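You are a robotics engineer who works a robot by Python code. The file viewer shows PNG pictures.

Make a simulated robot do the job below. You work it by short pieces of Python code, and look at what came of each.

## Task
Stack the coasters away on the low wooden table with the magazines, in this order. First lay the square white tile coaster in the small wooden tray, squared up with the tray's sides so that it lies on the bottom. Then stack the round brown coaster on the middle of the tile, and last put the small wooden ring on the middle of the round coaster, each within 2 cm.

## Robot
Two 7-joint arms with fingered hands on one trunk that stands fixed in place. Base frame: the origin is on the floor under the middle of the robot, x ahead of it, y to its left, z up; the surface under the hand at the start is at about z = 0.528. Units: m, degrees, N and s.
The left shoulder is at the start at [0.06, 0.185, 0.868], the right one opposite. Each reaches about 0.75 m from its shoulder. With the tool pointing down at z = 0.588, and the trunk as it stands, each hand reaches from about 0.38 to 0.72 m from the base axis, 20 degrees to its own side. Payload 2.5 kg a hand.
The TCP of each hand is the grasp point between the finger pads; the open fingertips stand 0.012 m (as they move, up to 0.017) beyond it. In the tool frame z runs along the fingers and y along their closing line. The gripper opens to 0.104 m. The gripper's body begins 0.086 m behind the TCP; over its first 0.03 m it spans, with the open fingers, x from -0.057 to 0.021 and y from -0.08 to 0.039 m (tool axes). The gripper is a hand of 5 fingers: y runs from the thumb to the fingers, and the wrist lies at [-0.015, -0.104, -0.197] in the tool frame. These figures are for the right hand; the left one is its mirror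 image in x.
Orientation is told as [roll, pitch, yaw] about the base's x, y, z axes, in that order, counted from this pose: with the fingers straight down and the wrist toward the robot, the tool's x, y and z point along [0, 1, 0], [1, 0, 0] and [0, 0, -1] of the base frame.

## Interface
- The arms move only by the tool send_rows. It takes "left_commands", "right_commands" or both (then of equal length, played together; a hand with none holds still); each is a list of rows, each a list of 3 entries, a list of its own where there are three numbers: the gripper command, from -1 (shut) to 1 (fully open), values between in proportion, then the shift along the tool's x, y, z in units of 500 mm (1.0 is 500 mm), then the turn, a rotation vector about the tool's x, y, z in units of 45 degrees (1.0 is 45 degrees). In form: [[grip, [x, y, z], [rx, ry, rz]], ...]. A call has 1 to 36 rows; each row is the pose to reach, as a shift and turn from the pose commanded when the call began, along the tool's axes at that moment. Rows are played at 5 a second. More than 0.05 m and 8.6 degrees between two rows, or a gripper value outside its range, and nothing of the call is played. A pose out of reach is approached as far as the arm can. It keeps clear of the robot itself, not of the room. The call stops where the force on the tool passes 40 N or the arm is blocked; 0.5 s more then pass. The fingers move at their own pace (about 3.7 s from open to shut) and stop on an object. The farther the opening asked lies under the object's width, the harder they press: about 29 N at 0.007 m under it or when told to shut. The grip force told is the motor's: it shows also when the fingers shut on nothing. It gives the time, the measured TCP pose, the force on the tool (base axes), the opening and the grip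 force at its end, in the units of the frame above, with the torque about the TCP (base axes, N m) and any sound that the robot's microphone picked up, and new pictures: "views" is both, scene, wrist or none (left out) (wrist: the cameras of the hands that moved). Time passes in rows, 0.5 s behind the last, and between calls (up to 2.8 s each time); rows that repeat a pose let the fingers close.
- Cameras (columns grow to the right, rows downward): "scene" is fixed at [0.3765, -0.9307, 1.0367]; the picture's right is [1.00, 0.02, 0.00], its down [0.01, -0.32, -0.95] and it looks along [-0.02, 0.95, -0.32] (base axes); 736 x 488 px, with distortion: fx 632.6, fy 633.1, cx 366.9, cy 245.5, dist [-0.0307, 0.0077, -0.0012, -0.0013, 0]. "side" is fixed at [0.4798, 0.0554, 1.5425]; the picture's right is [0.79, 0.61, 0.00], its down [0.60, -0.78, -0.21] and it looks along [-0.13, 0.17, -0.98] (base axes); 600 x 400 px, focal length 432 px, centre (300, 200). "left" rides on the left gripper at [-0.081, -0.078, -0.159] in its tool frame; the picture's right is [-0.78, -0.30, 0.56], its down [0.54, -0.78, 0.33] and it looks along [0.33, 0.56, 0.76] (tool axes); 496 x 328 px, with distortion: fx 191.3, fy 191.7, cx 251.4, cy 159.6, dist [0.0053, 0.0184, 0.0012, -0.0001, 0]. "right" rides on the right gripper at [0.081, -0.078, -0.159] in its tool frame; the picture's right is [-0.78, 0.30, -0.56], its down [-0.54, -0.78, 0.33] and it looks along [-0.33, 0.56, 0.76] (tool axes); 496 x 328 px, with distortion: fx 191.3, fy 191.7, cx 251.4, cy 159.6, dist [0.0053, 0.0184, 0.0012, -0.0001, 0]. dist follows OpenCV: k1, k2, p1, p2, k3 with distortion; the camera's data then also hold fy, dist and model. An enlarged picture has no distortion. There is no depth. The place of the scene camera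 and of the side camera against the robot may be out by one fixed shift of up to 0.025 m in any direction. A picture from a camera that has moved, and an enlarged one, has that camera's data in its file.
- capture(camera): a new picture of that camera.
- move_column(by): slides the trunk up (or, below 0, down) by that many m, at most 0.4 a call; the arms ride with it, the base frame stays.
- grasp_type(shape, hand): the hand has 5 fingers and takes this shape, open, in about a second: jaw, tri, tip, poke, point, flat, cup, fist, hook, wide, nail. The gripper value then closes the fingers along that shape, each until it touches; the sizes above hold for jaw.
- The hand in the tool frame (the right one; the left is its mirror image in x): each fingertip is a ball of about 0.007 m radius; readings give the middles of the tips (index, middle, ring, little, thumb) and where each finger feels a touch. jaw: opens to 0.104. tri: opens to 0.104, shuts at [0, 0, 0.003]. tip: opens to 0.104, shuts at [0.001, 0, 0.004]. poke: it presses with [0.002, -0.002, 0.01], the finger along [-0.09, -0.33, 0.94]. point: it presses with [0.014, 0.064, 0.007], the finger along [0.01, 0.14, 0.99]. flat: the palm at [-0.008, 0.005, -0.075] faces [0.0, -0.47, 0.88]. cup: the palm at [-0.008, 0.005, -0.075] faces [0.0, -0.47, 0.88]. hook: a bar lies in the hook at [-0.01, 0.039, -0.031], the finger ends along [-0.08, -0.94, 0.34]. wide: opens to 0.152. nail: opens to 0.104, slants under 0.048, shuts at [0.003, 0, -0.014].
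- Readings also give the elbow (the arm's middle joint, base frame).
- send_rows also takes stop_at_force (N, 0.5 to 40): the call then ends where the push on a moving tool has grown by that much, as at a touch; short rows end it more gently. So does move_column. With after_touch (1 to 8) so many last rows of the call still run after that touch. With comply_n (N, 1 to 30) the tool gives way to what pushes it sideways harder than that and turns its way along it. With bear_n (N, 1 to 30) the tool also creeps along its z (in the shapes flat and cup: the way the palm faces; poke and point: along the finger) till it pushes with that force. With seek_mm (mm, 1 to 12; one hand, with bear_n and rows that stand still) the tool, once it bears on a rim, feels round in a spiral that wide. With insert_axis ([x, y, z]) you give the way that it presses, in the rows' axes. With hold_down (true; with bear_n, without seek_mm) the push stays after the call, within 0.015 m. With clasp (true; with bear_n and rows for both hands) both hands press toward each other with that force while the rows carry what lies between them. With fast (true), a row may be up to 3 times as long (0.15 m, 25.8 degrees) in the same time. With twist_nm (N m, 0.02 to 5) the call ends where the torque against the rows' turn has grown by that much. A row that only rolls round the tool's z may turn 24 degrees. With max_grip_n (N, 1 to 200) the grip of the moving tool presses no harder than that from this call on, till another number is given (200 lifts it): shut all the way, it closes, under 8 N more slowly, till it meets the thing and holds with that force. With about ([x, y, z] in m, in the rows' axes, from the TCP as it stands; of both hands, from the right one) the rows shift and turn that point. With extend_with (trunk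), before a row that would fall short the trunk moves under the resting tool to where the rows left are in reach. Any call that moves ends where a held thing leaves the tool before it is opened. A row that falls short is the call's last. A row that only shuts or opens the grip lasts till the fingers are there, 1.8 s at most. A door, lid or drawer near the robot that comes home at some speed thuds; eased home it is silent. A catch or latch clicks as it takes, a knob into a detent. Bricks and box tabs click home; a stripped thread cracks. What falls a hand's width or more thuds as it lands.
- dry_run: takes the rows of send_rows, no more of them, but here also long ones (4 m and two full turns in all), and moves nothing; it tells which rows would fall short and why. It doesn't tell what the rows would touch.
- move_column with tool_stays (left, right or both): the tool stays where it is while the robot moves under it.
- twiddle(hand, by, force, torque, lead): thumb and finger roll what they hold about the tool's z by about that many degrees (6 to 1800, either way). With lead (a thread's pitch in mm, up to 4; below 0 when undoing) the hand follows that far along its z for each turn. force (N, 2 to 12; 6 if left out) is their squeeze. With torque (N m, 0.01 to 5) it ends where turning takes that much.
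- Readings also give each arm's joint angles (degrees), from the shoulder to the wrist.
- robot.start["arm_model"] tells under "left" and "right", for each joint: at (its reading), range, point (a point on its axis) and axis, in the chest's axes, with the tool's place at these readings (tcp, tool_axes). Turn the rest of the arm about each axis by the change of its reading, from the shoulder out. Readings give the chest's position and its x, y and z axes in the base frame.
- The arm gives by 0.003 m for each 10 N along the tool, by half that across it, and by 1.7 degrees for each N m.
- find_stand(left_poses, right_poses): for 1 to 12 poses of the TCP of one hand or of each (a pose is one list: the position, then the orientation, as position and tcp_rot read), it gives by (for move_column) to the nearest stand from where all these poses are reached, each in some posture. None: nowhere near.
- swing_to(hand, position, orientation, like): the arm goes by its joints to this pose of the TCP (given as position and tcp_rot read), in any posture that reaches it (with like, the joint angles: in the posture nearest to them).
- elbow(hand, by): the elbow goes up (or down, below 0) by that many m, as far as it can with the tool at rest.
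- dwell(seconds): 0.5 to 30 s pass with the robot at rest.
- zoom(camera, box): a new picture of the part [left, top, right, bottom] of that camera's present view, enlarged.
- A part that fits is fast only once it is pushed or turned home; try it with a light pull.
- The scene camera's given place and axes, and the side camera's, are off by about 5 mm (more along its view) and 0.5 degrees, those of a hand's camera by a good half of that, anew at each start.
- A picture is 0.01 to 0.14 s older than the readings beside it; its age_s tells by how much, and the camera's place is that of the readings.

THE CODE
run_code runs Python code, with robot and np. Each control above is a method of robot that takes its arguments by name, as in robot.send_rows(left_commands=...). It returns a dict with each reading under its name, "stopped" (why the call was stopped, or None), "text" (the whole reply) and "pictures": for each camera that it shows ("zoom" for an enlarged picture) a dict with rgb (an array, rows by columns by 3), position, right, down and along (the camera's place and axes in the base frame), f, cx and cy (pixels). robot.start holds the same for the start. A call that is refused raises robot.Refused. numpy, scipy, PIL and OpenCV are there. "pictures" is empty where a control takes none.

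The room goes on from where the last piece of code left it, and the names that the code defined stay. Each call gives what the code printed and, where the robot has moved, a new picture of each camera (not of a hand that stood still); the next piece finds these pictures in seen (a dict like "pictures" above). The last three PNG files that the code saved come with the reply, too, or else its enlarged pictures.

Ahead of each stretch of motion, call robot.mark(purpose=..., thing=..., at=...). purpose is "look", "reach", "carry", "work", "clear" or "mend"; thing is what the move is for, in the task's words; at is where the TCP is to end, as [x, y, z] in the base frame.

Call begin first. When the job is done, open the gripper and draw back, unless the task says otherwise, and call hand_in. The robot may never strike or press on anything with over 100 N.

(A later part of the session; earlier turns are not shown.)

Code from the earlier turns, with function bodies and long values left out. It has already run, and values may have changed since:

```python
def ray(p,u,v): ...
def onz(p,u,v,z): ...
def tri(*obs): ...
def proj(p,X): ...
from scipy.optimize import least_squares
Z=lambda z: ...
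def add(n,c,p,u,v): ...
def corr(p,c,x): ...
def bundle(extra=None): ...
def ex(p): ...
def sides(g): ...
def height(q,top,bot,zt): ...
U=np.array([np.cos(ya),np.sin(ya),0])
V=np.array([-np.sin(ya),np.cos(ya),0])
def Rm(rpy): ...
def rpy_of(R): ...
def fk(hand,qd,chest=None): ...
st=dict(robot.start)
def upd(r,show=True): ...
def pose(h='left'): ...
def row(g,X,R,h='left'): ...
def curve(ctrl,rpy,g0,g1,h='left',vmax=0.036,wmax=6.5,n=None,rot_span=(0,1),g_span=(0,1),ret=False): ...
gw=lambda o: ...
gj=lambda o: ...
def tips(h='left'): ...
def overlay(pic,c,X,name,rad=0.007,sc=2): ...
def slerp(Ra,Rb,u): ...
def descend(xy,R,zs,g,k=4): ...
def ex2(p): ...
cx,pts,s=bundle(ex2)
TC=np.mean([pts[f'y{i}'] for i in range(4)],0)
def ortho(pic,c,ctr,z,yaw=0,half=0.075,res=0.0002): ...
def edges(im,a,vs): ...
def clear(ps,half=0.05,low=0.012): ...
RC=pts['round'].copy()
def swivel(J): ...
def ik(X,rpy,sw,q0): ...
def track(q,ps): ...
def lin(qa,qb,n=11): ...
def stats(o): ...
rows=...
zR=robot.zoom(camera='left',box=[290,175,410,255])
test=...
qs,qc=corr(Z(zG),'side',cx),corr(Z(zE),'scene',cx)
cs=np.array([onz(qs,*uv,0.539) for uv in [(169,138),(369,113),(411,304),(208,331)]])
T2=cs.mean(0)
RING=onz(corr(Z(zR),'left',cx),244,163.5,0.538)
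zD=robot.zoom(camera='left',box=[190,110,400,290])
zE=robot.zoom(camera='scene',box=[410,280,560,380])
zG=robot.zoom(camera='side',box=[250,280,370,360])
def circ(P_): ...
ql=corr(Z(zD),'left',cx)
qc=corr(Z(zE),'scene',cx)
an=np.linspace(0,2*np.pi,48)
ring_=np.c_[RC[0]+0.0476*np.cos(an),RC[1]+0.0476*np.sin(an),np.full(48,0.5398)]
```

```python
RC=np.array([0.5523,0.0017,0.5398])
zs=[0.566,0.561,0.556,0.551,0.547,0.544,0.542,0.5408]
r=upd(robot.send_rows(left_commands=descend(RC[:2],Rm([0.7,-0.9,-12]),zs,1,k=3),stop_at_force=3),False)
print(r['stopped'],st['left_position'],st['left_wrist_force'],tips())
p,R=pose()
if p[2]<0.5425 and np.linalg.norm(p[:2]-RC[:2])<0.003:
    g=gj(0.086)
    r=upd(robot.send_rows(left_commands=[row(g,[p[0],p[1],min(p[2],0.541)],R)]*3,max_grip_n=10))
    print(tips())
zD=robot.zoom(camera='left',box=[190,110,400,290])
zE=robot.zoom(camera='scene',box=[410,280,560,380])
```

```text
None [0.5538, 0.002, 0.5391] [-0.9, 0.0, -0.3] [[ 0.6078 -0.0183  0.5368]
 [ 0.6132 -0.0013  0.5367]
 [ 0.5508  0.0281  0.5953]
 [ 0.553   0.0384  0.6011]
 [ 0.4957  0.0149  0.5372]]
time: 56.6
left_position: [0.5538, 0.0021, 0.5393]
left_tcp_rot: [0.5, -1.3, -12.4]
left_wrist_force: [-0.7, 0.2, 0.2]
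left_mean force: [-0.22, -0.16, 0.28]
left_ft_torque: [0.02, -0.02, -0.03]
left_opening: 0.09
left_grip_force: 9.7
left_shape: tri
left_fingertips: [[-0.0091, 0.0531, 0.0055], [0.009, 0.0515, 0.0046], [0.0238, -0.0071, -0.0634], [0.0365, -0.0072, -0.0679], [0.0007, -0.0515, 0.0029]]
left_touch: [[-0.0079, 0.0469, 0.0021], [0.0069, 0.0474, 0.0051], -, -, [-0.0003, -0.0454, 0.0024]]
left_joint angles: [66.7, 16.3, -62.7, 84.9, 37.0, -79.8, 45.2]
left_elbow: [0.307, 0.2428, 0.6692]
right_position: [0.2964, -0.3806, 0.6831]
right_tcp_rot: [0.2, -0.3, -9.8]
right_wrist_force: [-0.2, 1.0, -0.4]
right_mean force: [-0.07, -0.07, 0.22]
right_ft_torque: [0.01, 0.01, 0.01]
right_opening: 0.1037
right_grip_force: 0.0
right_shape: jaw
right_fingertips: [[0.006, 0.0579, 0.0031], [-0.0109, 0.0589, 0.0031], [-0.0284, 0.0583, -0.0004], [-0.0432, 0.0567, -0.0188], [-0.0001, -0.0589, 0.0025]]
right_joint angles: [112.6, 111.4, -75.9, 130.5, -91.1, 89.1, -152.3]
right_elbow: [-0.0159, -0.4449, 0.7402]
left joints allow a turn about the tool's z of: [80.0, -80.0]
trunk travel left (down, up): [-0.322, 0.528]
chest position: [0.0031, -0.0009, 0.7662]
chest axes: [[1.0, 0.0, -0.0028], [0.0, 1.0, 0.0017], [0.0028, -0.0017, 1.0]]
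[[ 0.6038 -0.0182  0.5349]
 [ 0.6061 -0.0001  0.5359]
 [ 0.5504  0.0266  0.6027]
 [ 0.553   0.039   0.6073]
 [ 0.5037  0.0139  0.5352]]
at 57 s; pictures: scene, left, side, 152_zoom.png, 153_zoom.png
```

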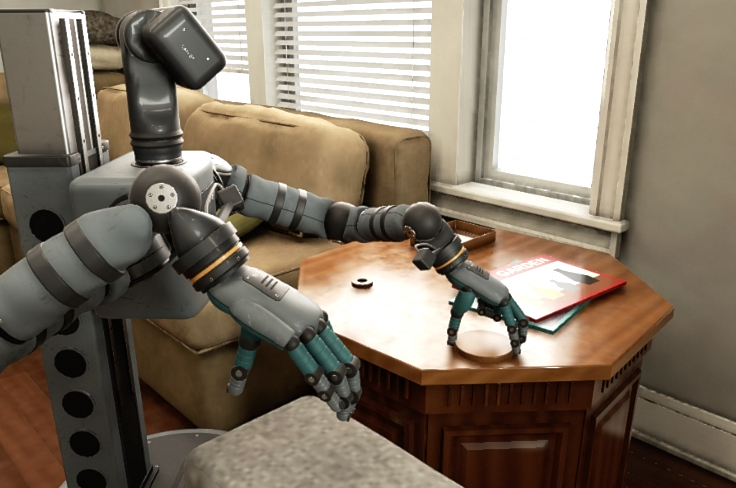

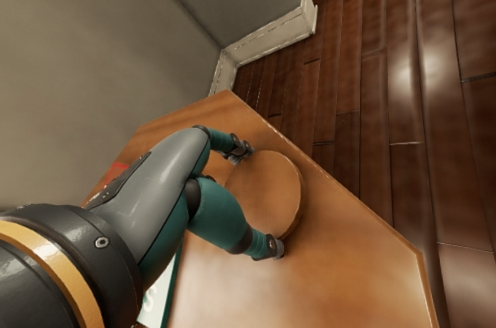

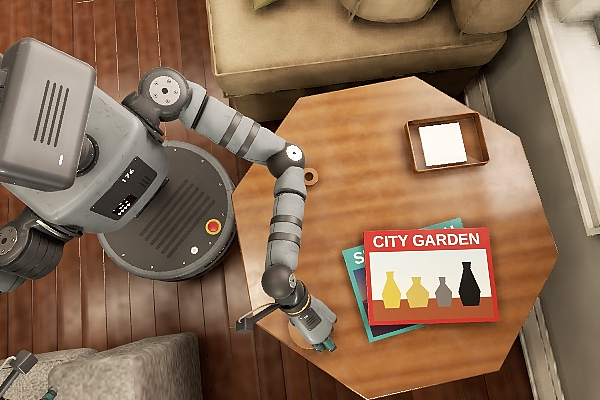

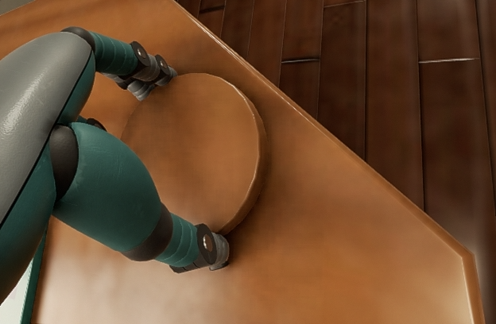

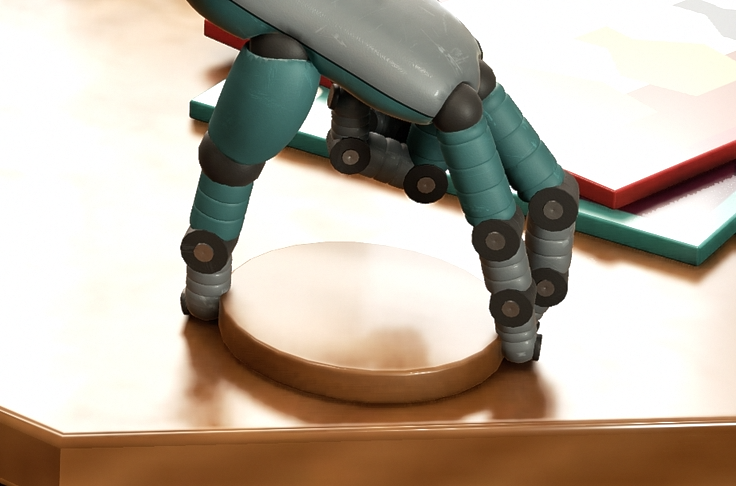

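```python
p,R=pose();ql=corr(Z(zD),'left',cx)
cc=circ([onz(ql,*uv,0.5398) for uv in [(195,73),(225,81),(248,104),(259,140),(255,175),(240,210),(222,230),(131,115)]]);print(cc)
off=R.T@(np.r_[cc[0][:2],0.5398]-p);print(off)
GO=T2-Rm([0.5,-1.3,42])@np.array([0,0.001,0])
rows,ps=curve([[p[0],p[1],0.64],[p[0]-0.01,p[1]+0.02,0.62],[GO[0]-0.03,GO[1]-0.12,0.61],[GO[0]-0.003,GO[1]-0.01,0.62],[GO[0],GO[1],0.579]],[0.5,-1.3,42],g,g,vmax=0.034,rot_span=(0.1,0.92),ret=True)
cl=clear(ps,half=0.047);print(cl);print(ps[:8,:3])
d=robot.dry_run(left_commands=rows);print(len(rows),d['text'])
if 'every row is in reach' in d['text'] and all(a>0.008 or b>0.004 for a,b in cl):
    robot.mark(purpose='carry',thing='round brown coaster',at=[float(GO[0]),float(GO[1]),0.551])
    r=upd(robot.send_rows(left_commands=rows))
    zD=robot.zoom(camera='left',box=[170,90,420,310])
    zE=robot.zoom(camera='scene',box=[395,190,515,270])
    zG=robot.zoom(camera='side',box=[385,100,505,180])
```

```text
(array([0.5531, 0.0025, 0.0474]), np.float64(0.0005136175091093181))
[ 0.0003 -0.0008 -0.0005]
[(0.269, -0.03), (0.269, -0.023), (0.269, -0.012), (0.268, 0.002), (0.262, 0.018), (0.248, 0.03), (0.235, 0.036), (0.215, 0.04), (0.197, 0.043), (0.175, 0.044), (0.153, 0.044), (0.131, 0.045), (0.105, 0.044), (0.084, 0.044), (0.058, 0.043), (0.035, 0.042), (0.012, 0.041), (-0.011, 0.039), (-0.032, 0.038), (-0.05, 0.036), (-0.066, 0.033), (-0.066, 0.03), (-0.066, 0.027), (-0.066, 0.021), (-0.064, 0.015), (-0.066, 0.009), (-0.066, 0.007)]
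[[0.5538 0.0021 0.5417]
 [0.5538 0.0022 0.5486]
 [0.5536 0.0028 0.5596]
 [0.5531 0.0055 0.5741]
 [0.5519 0.0142 0.5898]
 [0.5502 0.0317 0.6016]
 [0.5485 0.0546 0.6084]
 [0.5468 0.0806 0.6124]]
27 every row is in reach
left fingertips at the last pose, as now bent (base frame): [[0.598, 0.567, 0.576], [0.585, 0.579, 0.577], [0.531, 0.549, 0.644], [0.523, 0.558, 0.648], [0.513, 0.504, 0.576]]
time: 62.5
left_position: [0.5529, 0.5384, 0.5768]
left_tcp_rot: [0.8, -1.2, 42.3]
left_wrist_force: [0.1, -0.1, -0.9]
left_ft_torque: [-0.03, 0.05, -0.01]
left_opening: 0.0911
left_grip_force: 9.7
left_shape: tri
left_fingertips: [[-0.0081, 0.0532, 0.0047], [0.009, 0.0515, 0.0046], [0.025, -0.003, -0.0656], [0.036, -0.0057, -0.0714], [0.0007, -0.0515, 0.0029]]
left_touch: [[-0.0083, 0.0468, 0.0011], [0.0072, 0.0466, 0.0054], -, -, [0.001, -0.0473, 0.0034]]
left_joint angles: [69.7, 53.9, -42.1, 48.5, 41.1, -70.5, 28.5]
left_elbow: [0.2224, 0.3936, 0.7214]
right_position: [0.2959, -0.3795, 0.6823]
right_tcp_rot: [0.2, -0.3, -9.8]
right_wrist_force: [0.1, -0.1, -0.4]
right_ft_torque: [0.01, 0.01, 0.01]
right_opening: 0.1037
right_grip_force: 0.0
right_shape: jaw
right_fingertips: [[0.006, 0.0579, 0.0031], [-0.0109, 0.0589, 0.0031], [-0.0284, 0.0583, -0.0004], [-0.0432, 0.0567, -0.0188], [-0.0001, -0.0589, 0.0025]]
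right_joint angles: [112.6, 111.4, -76.0, 130.5, -91.2, 89.0, -152.4]
right_elbow: [-0.0148, -0.4421, 0.7386]
left joints allow a turn about the tool's z of: [30.0, -40.0]
trunk travel left (down, up): [-0.322, 0.528]
chest position: [0.0024, 0.0001, 0.7683]
chest axes: [[1.0, 0.0, -0.0026], [0.0, 1.0, -0.0003], [0.0026, 0.0003, 1.0]]
at 62 s; pictures: scene, left, side, 157_zoom.png, 158_zoom.png, 159_zoom.png
```

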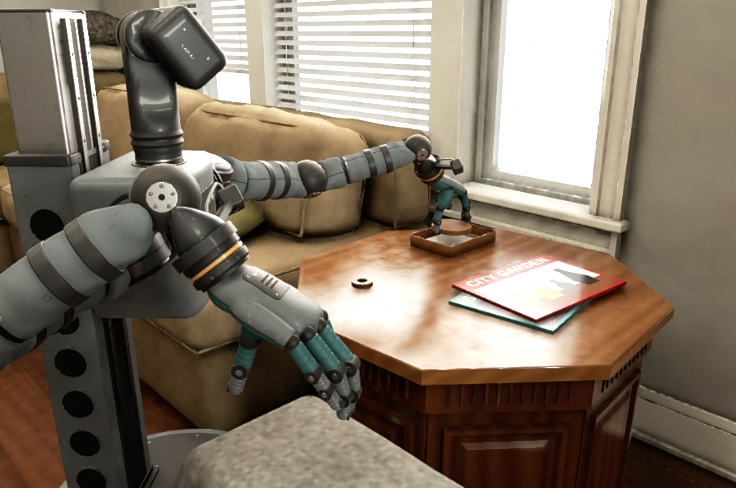

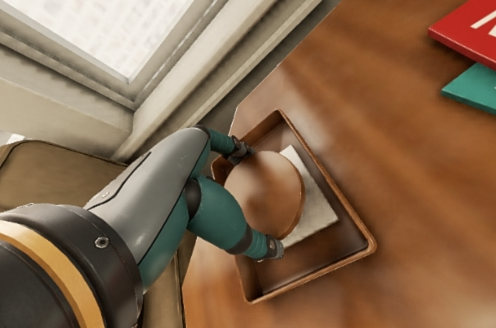

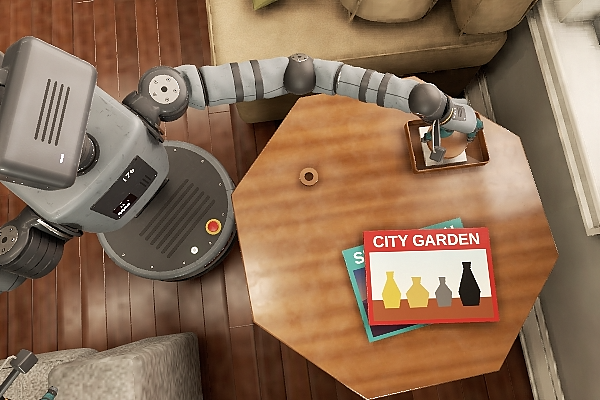

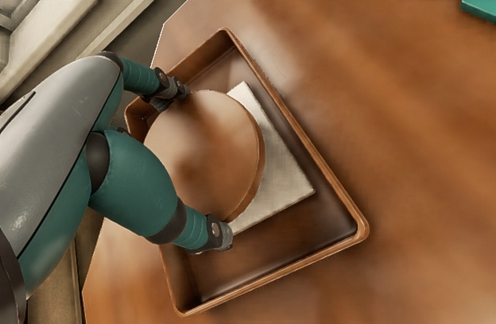

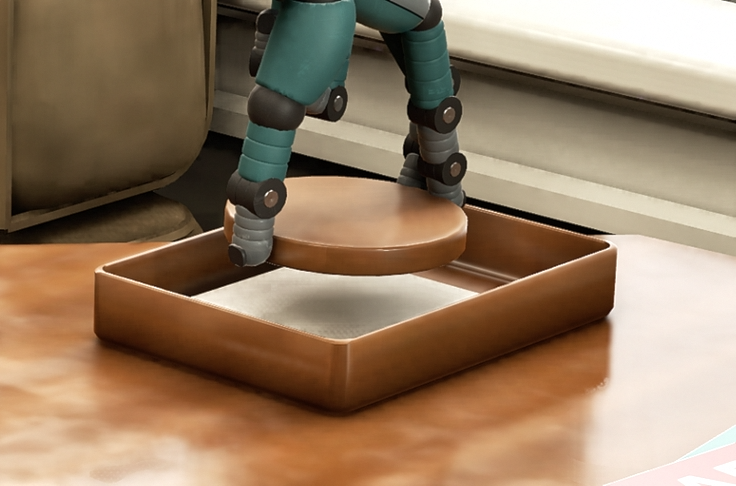

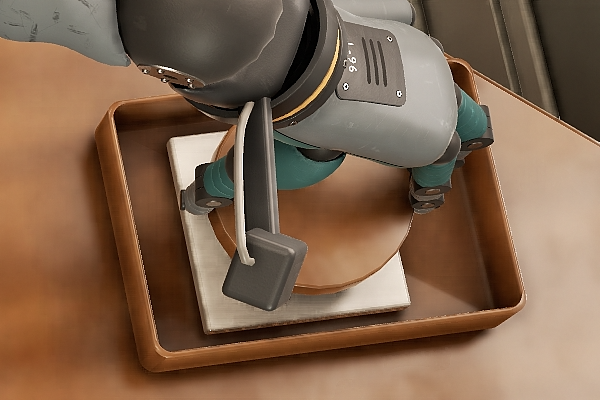

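```python
p,R=pose();ql=corr(Z(zD),'left',cx);qs=corr(Z(zG),'side',cx)
a,b=onz(ql,243,80,0.54),onz(ql,314,189,0.54);Tw=(a+b)/2+V*0.05;Cw=p+R@off
Cs=circ([onz(qs,*uv,Cw[2]) for uv in [(414,210),(400,248),(372,275),(335,287),(300,285),(222,225),(215,160),(232,128)]])[0]
print(Tw,Cw,Cs,T2)
dxy=((Tw-Cw)[:2]+(T2[:2]-Cs[:2]))/2;print(dxy)
zs=[0.573,0.568,0.563,0.559,0.556,0.554]+list(np.arange(0.5528,0.544,-0.001))
rows=descend(p[:2]+dxy,Rm([0.5,-1.3,42.3]),zs,g,k=3)
d=robot.dry_run(left_commands=rows);print(d['text'])
if 'every row is in reach' in d['text'] and np.linalg.norm(dxy)<0.007:
    r=upd(robot.send_rows(left_commands=rows,stop_at_force=2.5))
    zD=robot.zoom(camera='left',box=[170,90,420,310])
    zE=robot.zoom(camera='scene',box=[395,190,515,270])
    zG=robot.zoom(camera='side',box=[385,100,505,180])
```

```text
[0.5543 0.5369 0.54  ] [0.5521 0.5381 0.5773] [0.5544 0.5383 0.0477] [0.556  0.5377 0.539 ]
[ 0.0019 -0.0009]
every row is in reach
left fingertips at the last pose, as now bent (base frame): [[0.599, 0.567, 0.544], [0.587, 0.578, 0.545], [0.534, 0.551, 0.613], [0.524, 0.559, 0.619], [0.515, 0.503, 0.543]]
time: 65.8
left_position: [0.5557, 0.5381, 0.552]
left_tcp_rot: [0.2, -1.3, 42.2]
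left_wrist_force: [0.0, -0.9, 2.0]
left_ft_torque: [0.03, -0.03, 0.0]
left_opening: 0.0917
left_grip_force: 9.9
left_shape: tri
left_fingertips: [[-0.0081, 0.0532, 0.0047], [0.0084, 0.0517, 0.0037], [0.025, -0.003, -0.0656], [0.036, -0.0057, -0.0714], [-0.0001, -0.0523, 0.0032]]
left_touch: [[-0.0079, 0.0458, 0.0014], [0.0076, 0.046, 0.0048], -, -, [-0.0015, -0.0468, 0.0015]]
left_joint angles: [66.2, 53.2, -41.4, 47.2, 41.4, -66.4, 29.4]
left_elbow: [0.2232, 0.3942, 0.7089]
right_position: [0.2959, -0.3797, 0.6822]
right_tcp_rot: [0.2, -0.3, -9.8]
right_wrist_force: [0.0, 0.1, 0.5]
right_ft_torque: [0.01, -0.01, -0.03]
right_opening: 0.1037
right_grip_force: 0.0
right_shape: jaw
right_fingertips: [[0.006, 0.0579, 0.0031], [-0.0109, 0.0589, 0.0031], [-0.0284, 0.0583, -0.0004], [-0.0432, 0.0567, -0.0188], [-0.0001, -0.0589, 0.0025]]
right_joint angles: [112.6, 111.4, -76.0, 130.4, -91.2, 89.0, -152.4]
right_elbow: [-0.0148, -0.4421, 0.7386]
left joints allow a turn about the tool's z of: [30.0, -40.0]
trunk travel left (down, up): [-0.322, 0.528]
chest position: [0.0021, -0.0001, 0.7683]
chest axes: [[1.0, 0.0, -0.0023], [0.0, 1.0, 0.0], [0.0023, 0.0, 1.0]]
stopped in row 14 (left hand): the force on the tool changed by as much as was asked; the commanded pose now lies on the row's line, as far along as the tool got
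at 66 s; pictures: scene, left, side, 163_zoom.png, 164_zoom.png, 165_zoom.png
```

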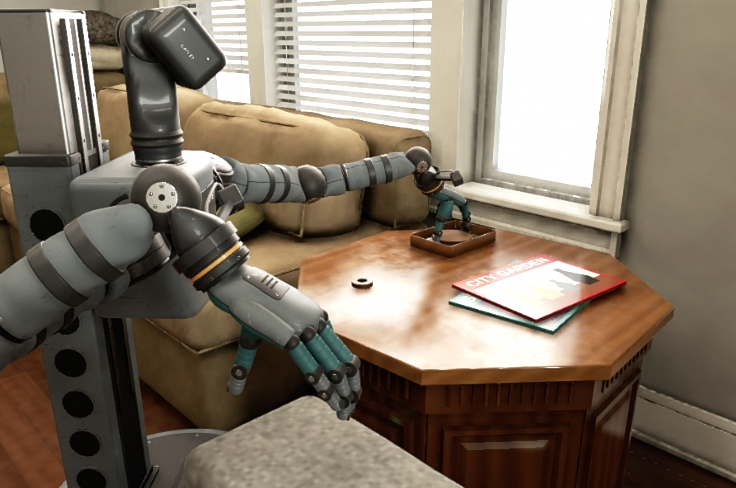

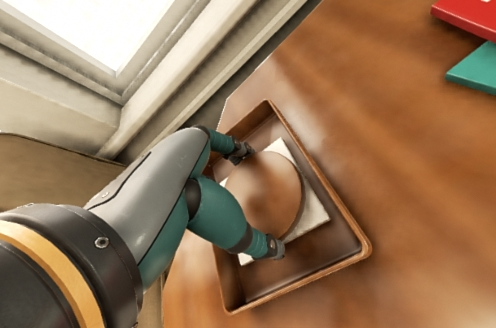

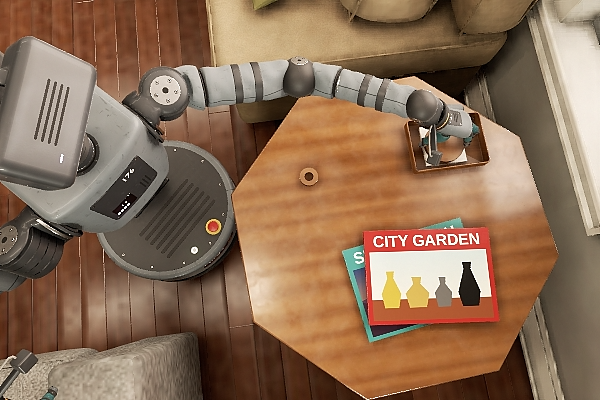

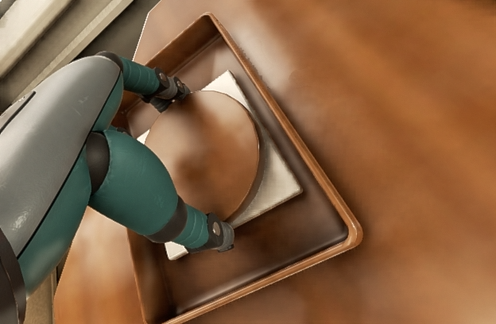

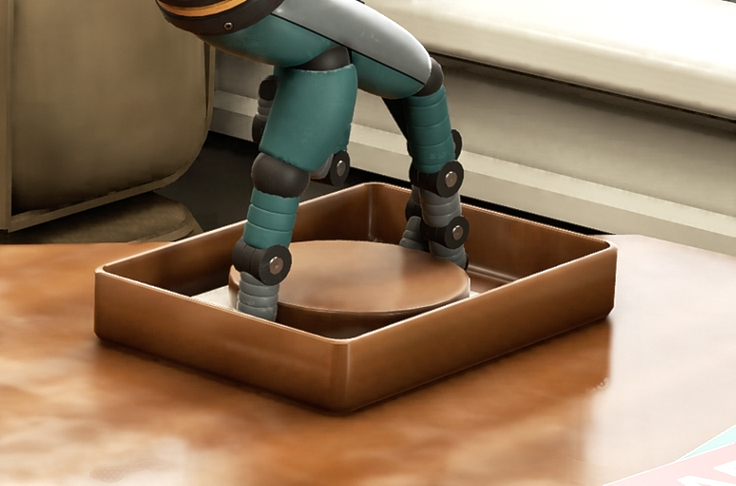

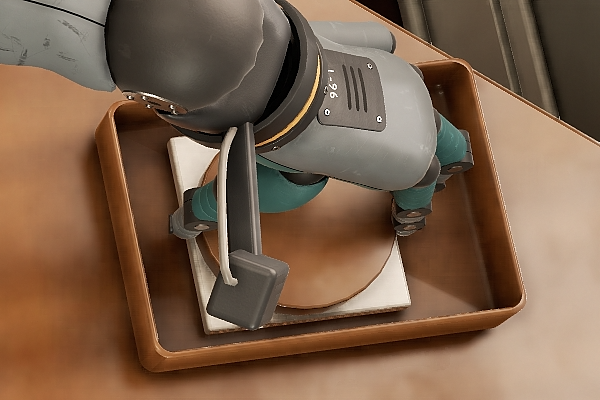

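```python
p,R=pose()
robot.mark(purpose='clear',thing='round brown coaster',at=[float(p[0]),float(p[1]),0.586])
rows=[row(1,p,R)]*2+[row(1,p+[0,0,dz],R) for dz in (0.004,0.013,0.025,0.034)]
r=upd(robot.send_rows(left_commands=rows),False);print(r['stopped'],st['left_position'],st['left_opening'])
for yaw in (5,-5,-15,-25):
    test=[row(1,[0.45,0.41,0.615],Rm([0,-1,20])),row(1,[RING[0],RING[1],0.58],Rm([0.5,-1,yaw])),row(1,[RING[0],RING[1],0.54],Rm([0.5,-1,yaw])),row(1,[RING[0],RING[1],0.60],Rm([0.5,-1,yaw])),row(1,[.556,.537,0.60],Rm([0,-1,36])),row(1,[.556,.537,0.565],Rm([0,-1,36]))]
    print(yaw,robot.dry_run(left_commands=test)['text'].split('\n')[0])
    print(ik(np.array([RING[0],RING[1],0.545]),[0,-1,yaw],-20,np.array([0,60,20,130,70,-70,0.])))
```

```text
None [0.555, 0.5364, 0.5849] 0.0981
5 every row is in reach
(array([-19.9891,  67.1066,  21.6086, 143.7752,  49.1183, -81.009 ,  46.4968]), np.float64(5.396379562902072e-28))
-5 every row is in reach
(array([-25.9751,  66.1996,  28.9857, 140.9651,  56.6337, -74.6478,  32.6082]), np.float64(1.5121371293437252e-28))
-15 every row is in reach
(array([-28.7127,  65.8349,  32.9972, 137.3712,  65.2051, -70.3855,  18.2191]), np.float64(8.800961495576913e-29))
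-25 every row is in reach
(array([-28.8135,  66.1434,  34.1969, 133.1959,  74.1517, -68.3467,   3.7847]), np.float64(5.338395111350273e-28))
at 69 s; pictures: scene, left, side
```

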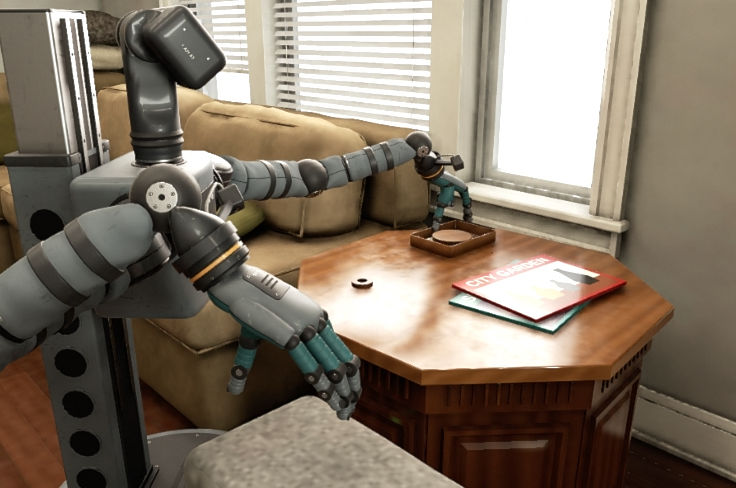

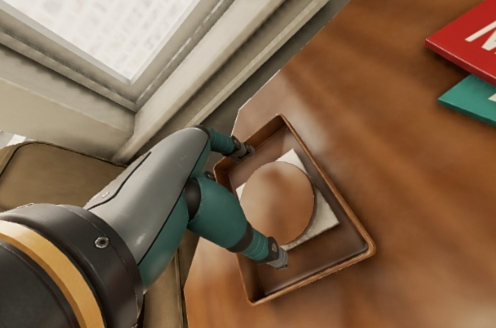

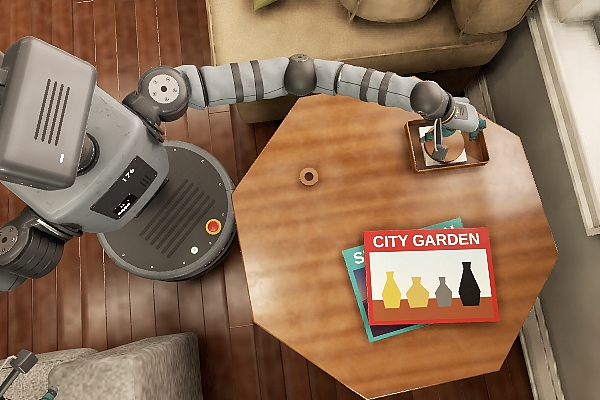

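```python
p,R=pose()
rows=curve([[p[0]-0.02,p[1]-0.025,0.625],[RING[0]+0.02,RING[1]+0.03,0.625],[RING[0],RING[1],0.572]],[0.5,-1.0,-12],1,gj(0.060),g_span=(0.25,1))
d=robot.dry_run(left_commands=rows);print(len(rows),d['text'])
if 'every row is in reach' in d['text']:
    robot.mark(purpose='reach',thing='small wooden ring',at=[float(RING[0]),float(RING[1]),0.545])
    r=upd(robot.send_rows(left_commands=rows));print(tips())
    zD=robot.zoom(camera='left',box=[210,130,360,260])
    zE=robot.zoom(camera='scene',box=[305,225,425,305])
    zG=robot.zoom(camera='side',box=[385,100,505,180])
```

```text
15 every row is in reach
left fingertips at the last pose, as now bent (base frame): [[0.396, 0.257, 0.569], [0.403, 0.273, 0.569], [0.341, 0.302, 0.627], [0.341, 0.313, 0.634], [0.286, 0.289, 0.569]]
time: 74.1
left_position: [0.3434, 0.2756, 0.5728]
left_tcp_rot: [1.0, -1.2, -12.1]
left_wrist_force: [-0.4, 0.0, -0.2]
left_ft_torque: [-0.01, 0.01, -0.01]
left_opening: 0.0605
left_grip_force: 0.0
left_shape: tri
left_fingertips: [[-0.0093, 0.0372, 0.0033], [0.0088, 0.0373, 0.0039], [0.0249, -0.007, -0.0549], [0.0365, -0.0086, -0.0618], [-0.0001, -0.0379, 0.0032]]
left_joint angles: [41.8, 105.9, -48.1, 139.8, 70.3, -45.2, 37.5]
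left_elbow: [0.0297, 0.4472, 0.8222]
right_position: [0.2959, -0.3798, 0.6821]
right_tcp_rot: [0.2, -0.3, -9.8]
right_wrist_force: [-0.9, 0.2, 0.0]
right_ft_torque: [-0.01, 0.0, 0.01]
right_opening: 0.1037
right_grip_force: 0.0
right_shape: jaw
right_fingertips: [[0.006, 0.0579, 0.0031], [-0.0109, 0.0589, 0.0031], [-0.0284, 0.0583, -0.0004], [-0.0432, 0.0567, -0.0188], [-0.0001, -0.0589, 0.0025]]
right_joint angles: [112.5, 111.2, -76.0, 130.3, -91.3, 88.9, -152.3]
right_elbow: [-0.0157, -0.4449, 0.742]
left joints allow a turn about the tool's z of: [210.0, -10.0]
trunk travel left (down, up): [-0.322, 0.528]
chest position: [0.0009, -0.0007, 0.7675]
chest axes: [[1.0, 0.0, -0.0013], [0.0, 1.0, 0.0002], [0.0013, -0.0002, 1.0]]
[[0.3779 0.2588 0.5701]
 [0.3818 0.2764 0.5698]
 [0.3404 0.3007 0.628 ]
 [0.3411 0.3123 0.635 ]
 [0.3064 0.2835 0.5688]]
at 74 s; pictures: scene, left, side, 175_zoom.png, 176_zoom.png, 177_zoom.png
```

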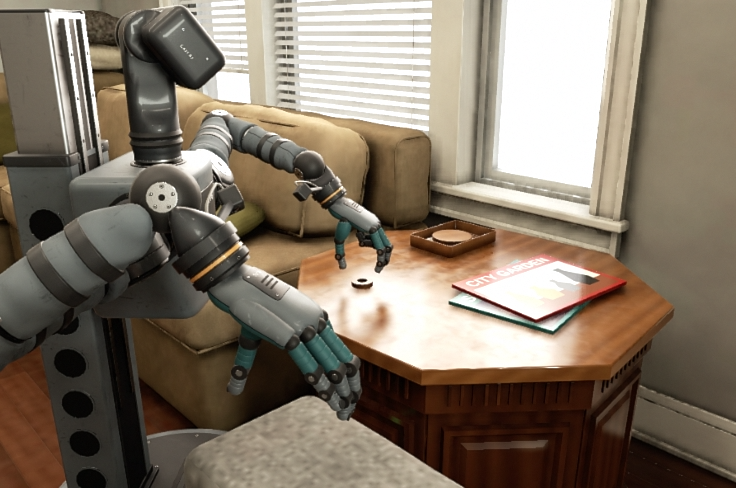

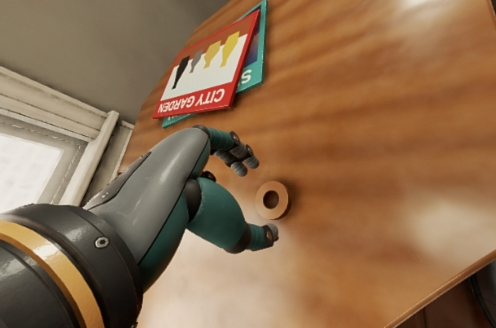

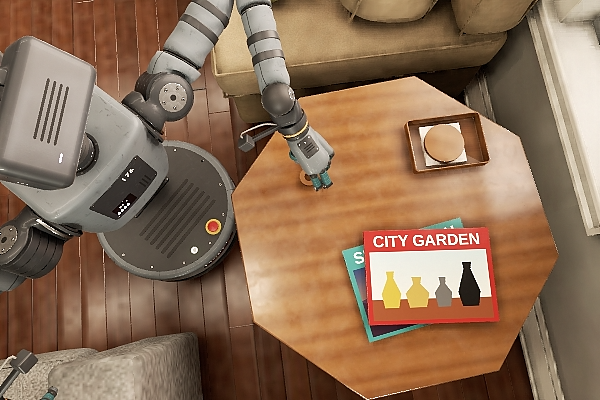

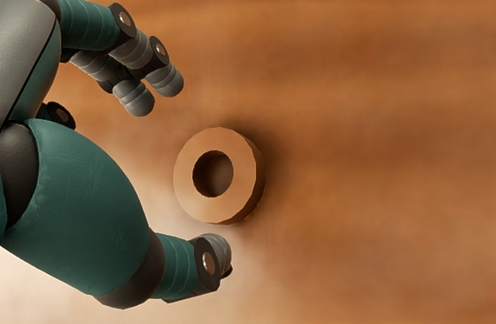

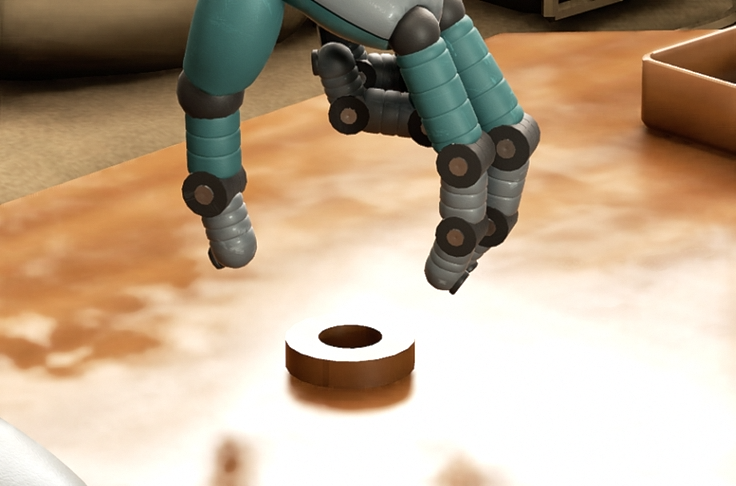

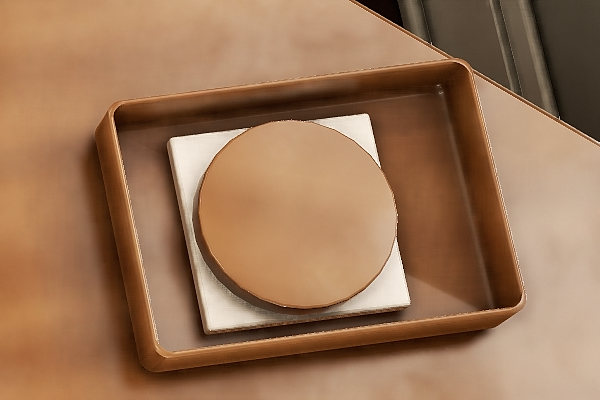

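```python
qs=corr(Z(zG),'side',cx)
C2=onz(qs,298,213.5,0.552);print('round',C2,C2-T2)
Rn=onz(corr(Z(zD),'left',cx),212.7,173.5,0.538);print('ring',Rn,RING)
zs=[0.569,0.564,0.559,0.554,0.549,0.545,0.5425]+list(np.arange(0.541,0.533,-0.001))
r=upd(robot.send_rows(left_commands=descend(Rn[:2],Rm([0.8,-0.6,-12]),zs,gj(0.060),k=3),stop_at_force=2.5),False)
print(r['stopped'],st['left_position'],st['left_tcp_rot'],st['left_wrist_force'],tips())
p,R=pose()
if p[2]<0.542 and np.linalg.norm(p[:2]-Rn[:2])<0.004:
    g=gj(0.033)
    r=upd(robot.send_rows(left_commands=[row(g,p+[0,0,0.0004],R)]*4,max_grip_n=8))
    print(tips())
zD=robot.zoom(camera='left',box=[190,130,340,260])
zE=robot.zoom(camera='scene',box=[305,225,425,305])
```

```text
round [0.5565 0.5368 0.552 ] [ 0.0005 -0.0009  0.013 ]
ring [0.3458 0.278  0.538 ] [0.3448 0.2757 0.538 ]
stopped in row 11 (left hand): the force on the tool changed by as much as was asked; the commanded pose now lies on the row's line, as far along as the tool got [0.3472, 0.2795, 0.5397] [0.4, -0.6, -12.1] [0.3, 0.3, 1.7] [[0.3817 0.2626 0.5367]
 [0.3856 0.2803 0.5363]
 [0.3449 0.3051 0.5947]
 [0.3457 0.3167 0.6017]
 [0.3102 0.2874 0.5361]]
time: 78.5
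left_position: [0.3472, 0.2791, 0.54]
left_tcp_rot: [0.4, -0.5, -12.2]
left_wrist_force: [0.1, 0.5, -0.4]
left_mean force: [-0.07, -0.01, -0.03]
left_ft_torque: [-0.01, -0.03, -0.01]
left_opening: 0.0364
left_grip_force: 8.0
left_shape: tri
left_fingertips: [[-0.0076, 0.0251, 0.0044], [0.0092, 0.023, 0.0041], [0.0255, -0.0073, -0.0626], [0.0364, -0.0069, -0.0686], [0.0012, -0.0277, 0.0037]]
left_touch: [[-0.0084, 0.0197, 0.004], [0.0062, 0.02, 0.0032], -, -, [-0.0005, -0.0231, 0.0047]]
left_joint angles: [38.8, 102.8, -52.6, 137.5, 62.7, -42.1, 40.2]
left_elbow: [0.0408, 0.4512, 0.8088]
right_position: [0.2959, -0.3799, 0.6822]
right_tcp_rot: [0.2, -0.3, -9.8]
right_wrist_force: [-0.5, -0.8, 0.2]
right_mean force: [0.05, 0.33, 0.19]
right_ft_torque: [-0.01, 0.01, -0.02]
right_opening: 0.1037
right_grip_force: 0.1
right_shape: jaw
right_fingertips: [[0.006, 0.0579, 0.0031], [-0.0109, 0.0589, 0.0031], [-0.0284, 0.0583, -0.0004], [-0.0432, 0.0567, -0.0188], [-0.0001, -0.0589, 0.0025]]
right_joint angles: [112.5, 111.2, -76.0, 130.3, -91.3, 88.9, -152.3]
right_elbow: [-0.0164, -0.4435, 0.7408]
left joints allow a turn about the tool's z of: [210.0, -20.0]
trunk travel left (down, up): [-0.322, 0.528]
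chest position: [0.0009, -0.0006, 0.7674]
chest axes: [[1.0, 0.0, -0.0014], [0.0, 1.0, 0.0002], [0.0014, -0.0002, 1.0]]
[[0.3702 0.2664 0.5358]
 [0.3717 0.2833 0.5362]
 [0.3448 0.3053 0.6027]
 [0.3475 0.3158 0.6088]
 [0.3204 0.2861 0.5361]]
at 79 s; pictures: scene, left, side, 181_zoom.png, 182_zoom.png
```

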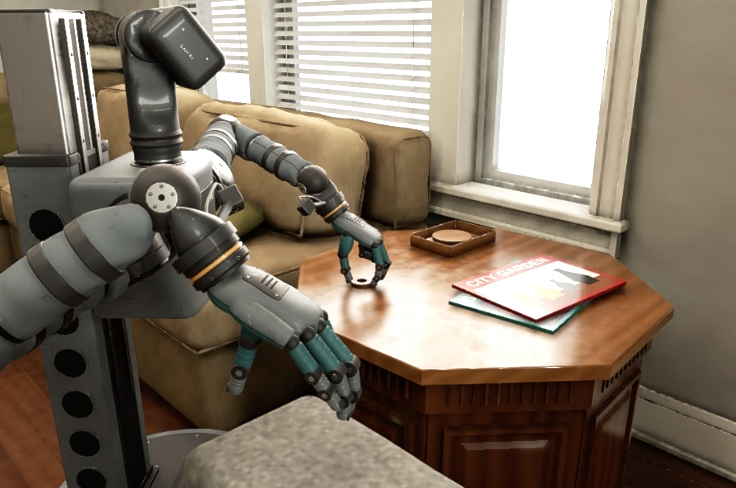

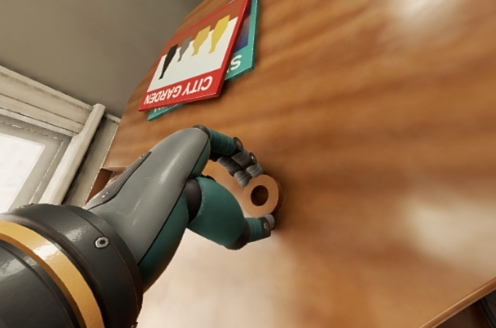

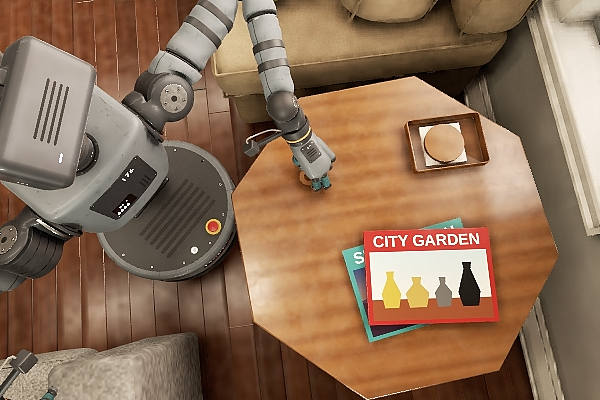

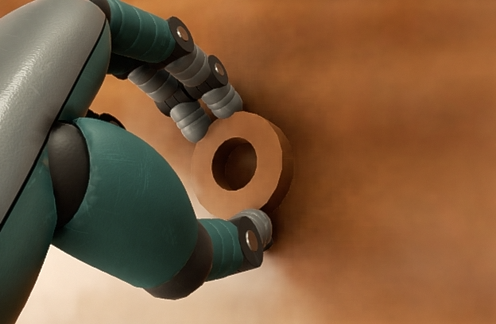

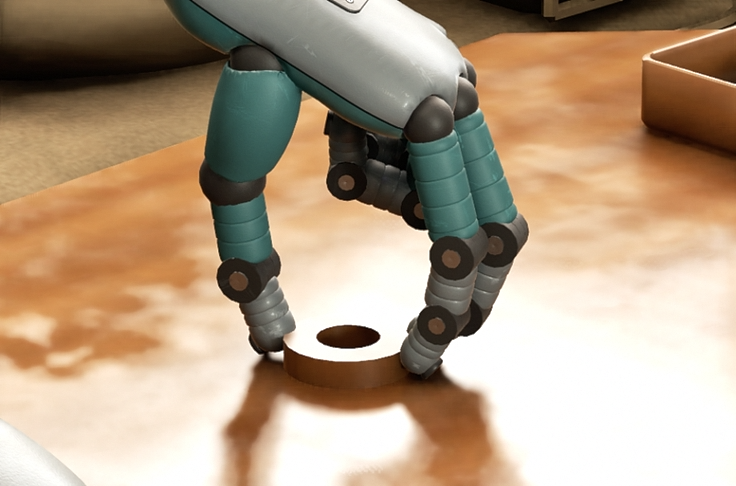

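```python
p,R=pose();off=R.T@(onz(corr(Z(zD),'left',cx),234.5,164,0.538)-p);print(off)
rp=[0.4,-0.6,38];GO=C2-Rm(rp)@np.r_[off[:2],0]-[0.001,0.0005,0]
rows,ps=curve([[p[0],p[1],0.625],[p[0]+0.02,p[1]+0.025,0.615],[GO[0]-0.05,GO[1]-0.06,0.61],[GO[0]-0.005,GO[1]-0.005,0.615],[GO[0],GO[1],0.583]],rp,g,g,vmax=0.03,rot_span=(0.12,0.92),ret=True)
cl=clear(ps,half=0.025);print(cl)
d=robot.dry_run(left_commands=rows+[row(g,[GO[0],GO[1],0.558],Rm(rp))]);print(len(rows),d['text'])
if 'every row is in reach' in d['text'] and all(a>0.008 or b>0.004 for a,b in cl):
    robot.mark(purpose='carry',thing='small wooden ring',at=[float(GO[0]),float(GO[1]),0.564])
    r=upd(robot.send_rows(left_commands=rows))
    zD=robot.zoom(camera='left',box=[190,120,370,280])
    zE=robot.zoom(camera='scene',box=[395,190,515,270])
    zG=robot.zoom(camera='side',box=[385,100,505,180])
```

```text
[-0.0033 -0.0033  0.0019]
[(0.21, -0.028), (0.209, -0.02), (0.208, -0.008), (0.201, 0.008), (0.186, 0.022), (0.162, 0.031), (0.134, 0.036), (0.104, 0.039), (0.073, 0.04), (0.041, 0.041), (0.01, 0.04), (-0.02, 0.04), (-0.035, 0.038), (-0.043, 0.037), (-0.062, 0.035), (-0.066, 0.032), (-0.066, 0.027), (-0.066, 0.021), (-0.066, 0.014), (-0.066, 0.012)]
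20 every row is in reach
left fingertips at the last pose, as now bent (base frame): [[0.579, 0.551, 0.555], [0.567, 0.563, 0.555], [0.533, 0.556, 0.622], [0.526, 0.565, 0.628], [0.532, 0.524, 0.555]]
time: 83.1
left_position: [0.5559, 0.5403, 0.5832]
left_tcp_rot: [0.6, -0.6, 38.4]
left_wrist_force: [0.7, 0.2, 0.5]
left_ft_torque: [-0.01, -0.01, 0.02]
left_opening: 0.0356
left_grip_force: 7.6
left_shape: tri
left_fingertips: [[-0.0091, 0.0245, 0.0037], [0.0092, 0.023, 0.0041], [0.0249, -0.0049, -0.0649], [0.0372, -0.0044, -0.0708], [0.0012, -0.0277, 0.0037]]
left_touch: [[-0.0083, 0.0199, 0.0038], [0.0058, 0.0179, 0.0045], -, -, [-0.0007, -0.0225, 0.0034]]
left_joint angles: [70.7, 52.0, -36.8, 44.0, 40.7, -70.2, 19.9]
left_elbow: [0.2305, 0.3895, 0.7231]
right_position: [0.2959, -0.3796, 0.6823]
right_tcp_rot: [0.2, -0.3, -9.8]
right_wrist_force: [1.2, 0.1, 0.2]
right_ft_torque: [0.01, 0.02, -0.02]
right_opening: 0.1037
right_grip_force: 0.1
right_shape: jaw
right_fingertips: [[0.006, 0.0579, 0.0031], [-0.0109, 0.0589, 0.0031], [-0.0284, 0.0583, -0.0004], [-0.0432, 0.0567, -0.0188], [-0.0001, -0.0589, 0.0025]]
right_joint angles: [112.6, 111.4, -75.9, 130.4, -91.1, 89.0, -152.4]
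right_elbow: [-0.0187, -0.444, 0.7382]
left joints allow a turn about the tool's z of: [30.0, -40.0]
trunk travel left (down, up): [-0.322, 0.528]
chest position: [0.002, 0.0003, 0.7667]
chest axes: [[1.0, 0.0, -0.0026], [0.0, 1.0, -0.0003], [0.0026, 0.0003, 1.0]]
at 83 s; pictures: scene, left, side, 186_zoom.png, 187_zoom.png, 188_zoom.png
```

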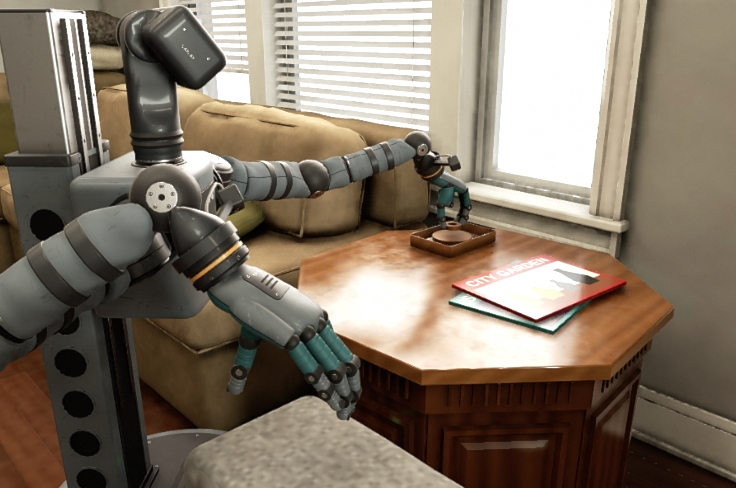

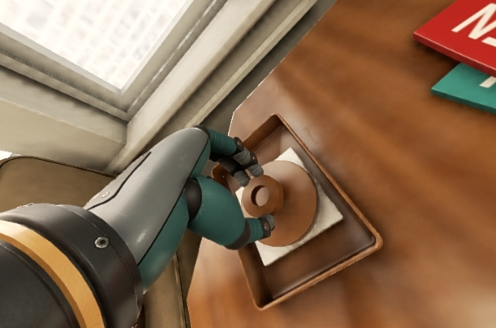

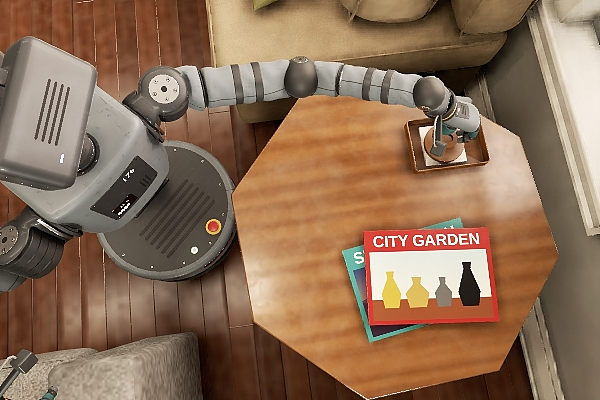

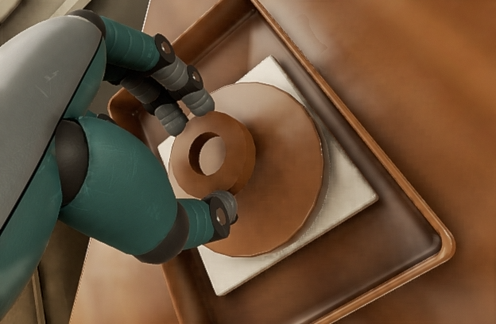

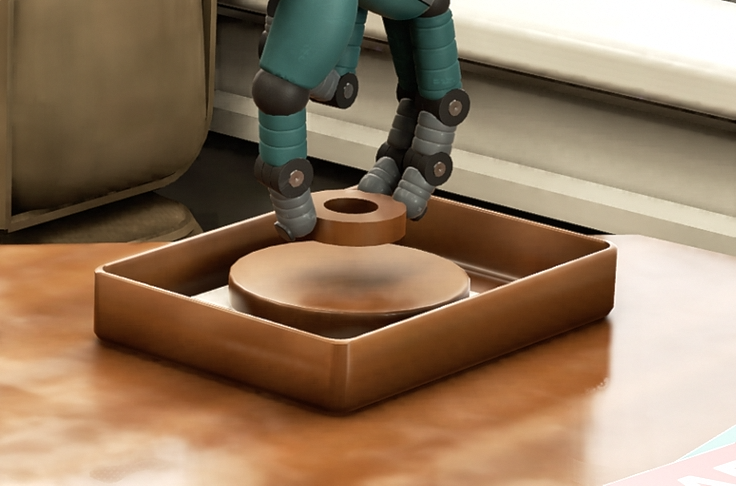

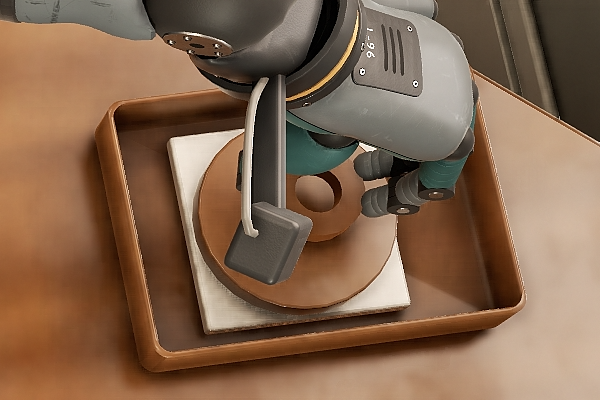

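```python
p,R=pose();qs,qc=corr(Z(zG),'side',cx),corr(Z(zE),'scene',cx)
Rw=tri((qs,319,190),(qc,350,205.5))[0];dxy=(C2-Rw)[:2];print(Rw,dxy)
zs=[0.579,0.574,0.570,0.5675]+list(np.arange(0.566,0.557,-0.001))
rows=descend(p[:2]+dxy,Rm([-0.6,-0.5,38.4]),zs,g,k=3)
if np.linalg.norm(dxy)<0.006:
    r=upd(robot.send_rows(left_commands=rows,stop_at_force=2.5))
    zD=robot.zoom(camera='left',box=[190,120,370,280])
    zE=robot.zoom(camera='scene',box=[395,190,515,270])
```

```text
[0.5558 0.5379 0.5813] [ 0.0007 -0.0011]
time: 85.5
left_position: [0.5561, 0.5413, 0.5624]
left_tcp_rot: [-0.9, -0.5, 38.4]
left_wrist_force: [1.2, -0.4, 1.9]
left_ft_torque: [-0.05, 0.04, 0.0]
left_opening: 0.0371
left_grip_force: 7.5
left_shape: tri
left_fingertips: [[-0.0082, 0.0236, 0.0039], [0.0084, 0.0223, 0.0026], [0.024, -0.0048, -0.0659], [0.0372, -0.0044, -0.0708], [-0.0008, -0.029, 0.003]]
left_touch: [[-0.0072, 0.0189, 0.0044], [0.0062, 0.018, 0.0028], -, -, [-0.0017, -0.025, 0.0038]]
left_joint angles: [67.2, 52.3, -35.6, 44.2, 42.0, -67.3, 20.6]
left_elbow: [0.2261, 0.393, 0.7139]
right_position: [0.2959, -0.3796, 0.6822]
right_tcp_rot: [0.2, -0.3, -9.8]
right_wrist_force: [0.3, -1.1, 0.2]
right_ft_torque: [-0.02, 0.01, 0.0]
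right_opening: 0.1037
right_grip_force: 0.1
right_shape: jaw
right_fingertips: [[0.006, 0.0579, 0.0031], [-0.0109, 0.0589, 0.0031], [-0.0284, 0.0583, -0.0004], [-0.0432, 0.0567, -0.0188], [-0.0001, -0.0589, 0.0025]]
right_joint angles: [112.6, 111.4, -75.9, 130.4, -91.2, 89.0, -152.4]
right_elbow: [-0.0161, -0.4427, 0.74]
left joints allow a turn about the tool's z of: [30.0, -40.0]
trunk travel left (down, up): [-0.322, 0.528]
chest position: [0.0019, 0.0002, 0.7667]
chest axes: [[1.0, 0.0, -0.0025], [0.0, 1.0, -0.0001], [0.0025, 0.0001, 1.0]]
stopped in row 10 (left hand): the force on the tool changed by as much as was asked; the commanded pose now lies on the row's line, as far along as the tool got
at 86 s; pictures: scene, left, side, 191_zoom.png, 192_zoom.png
```

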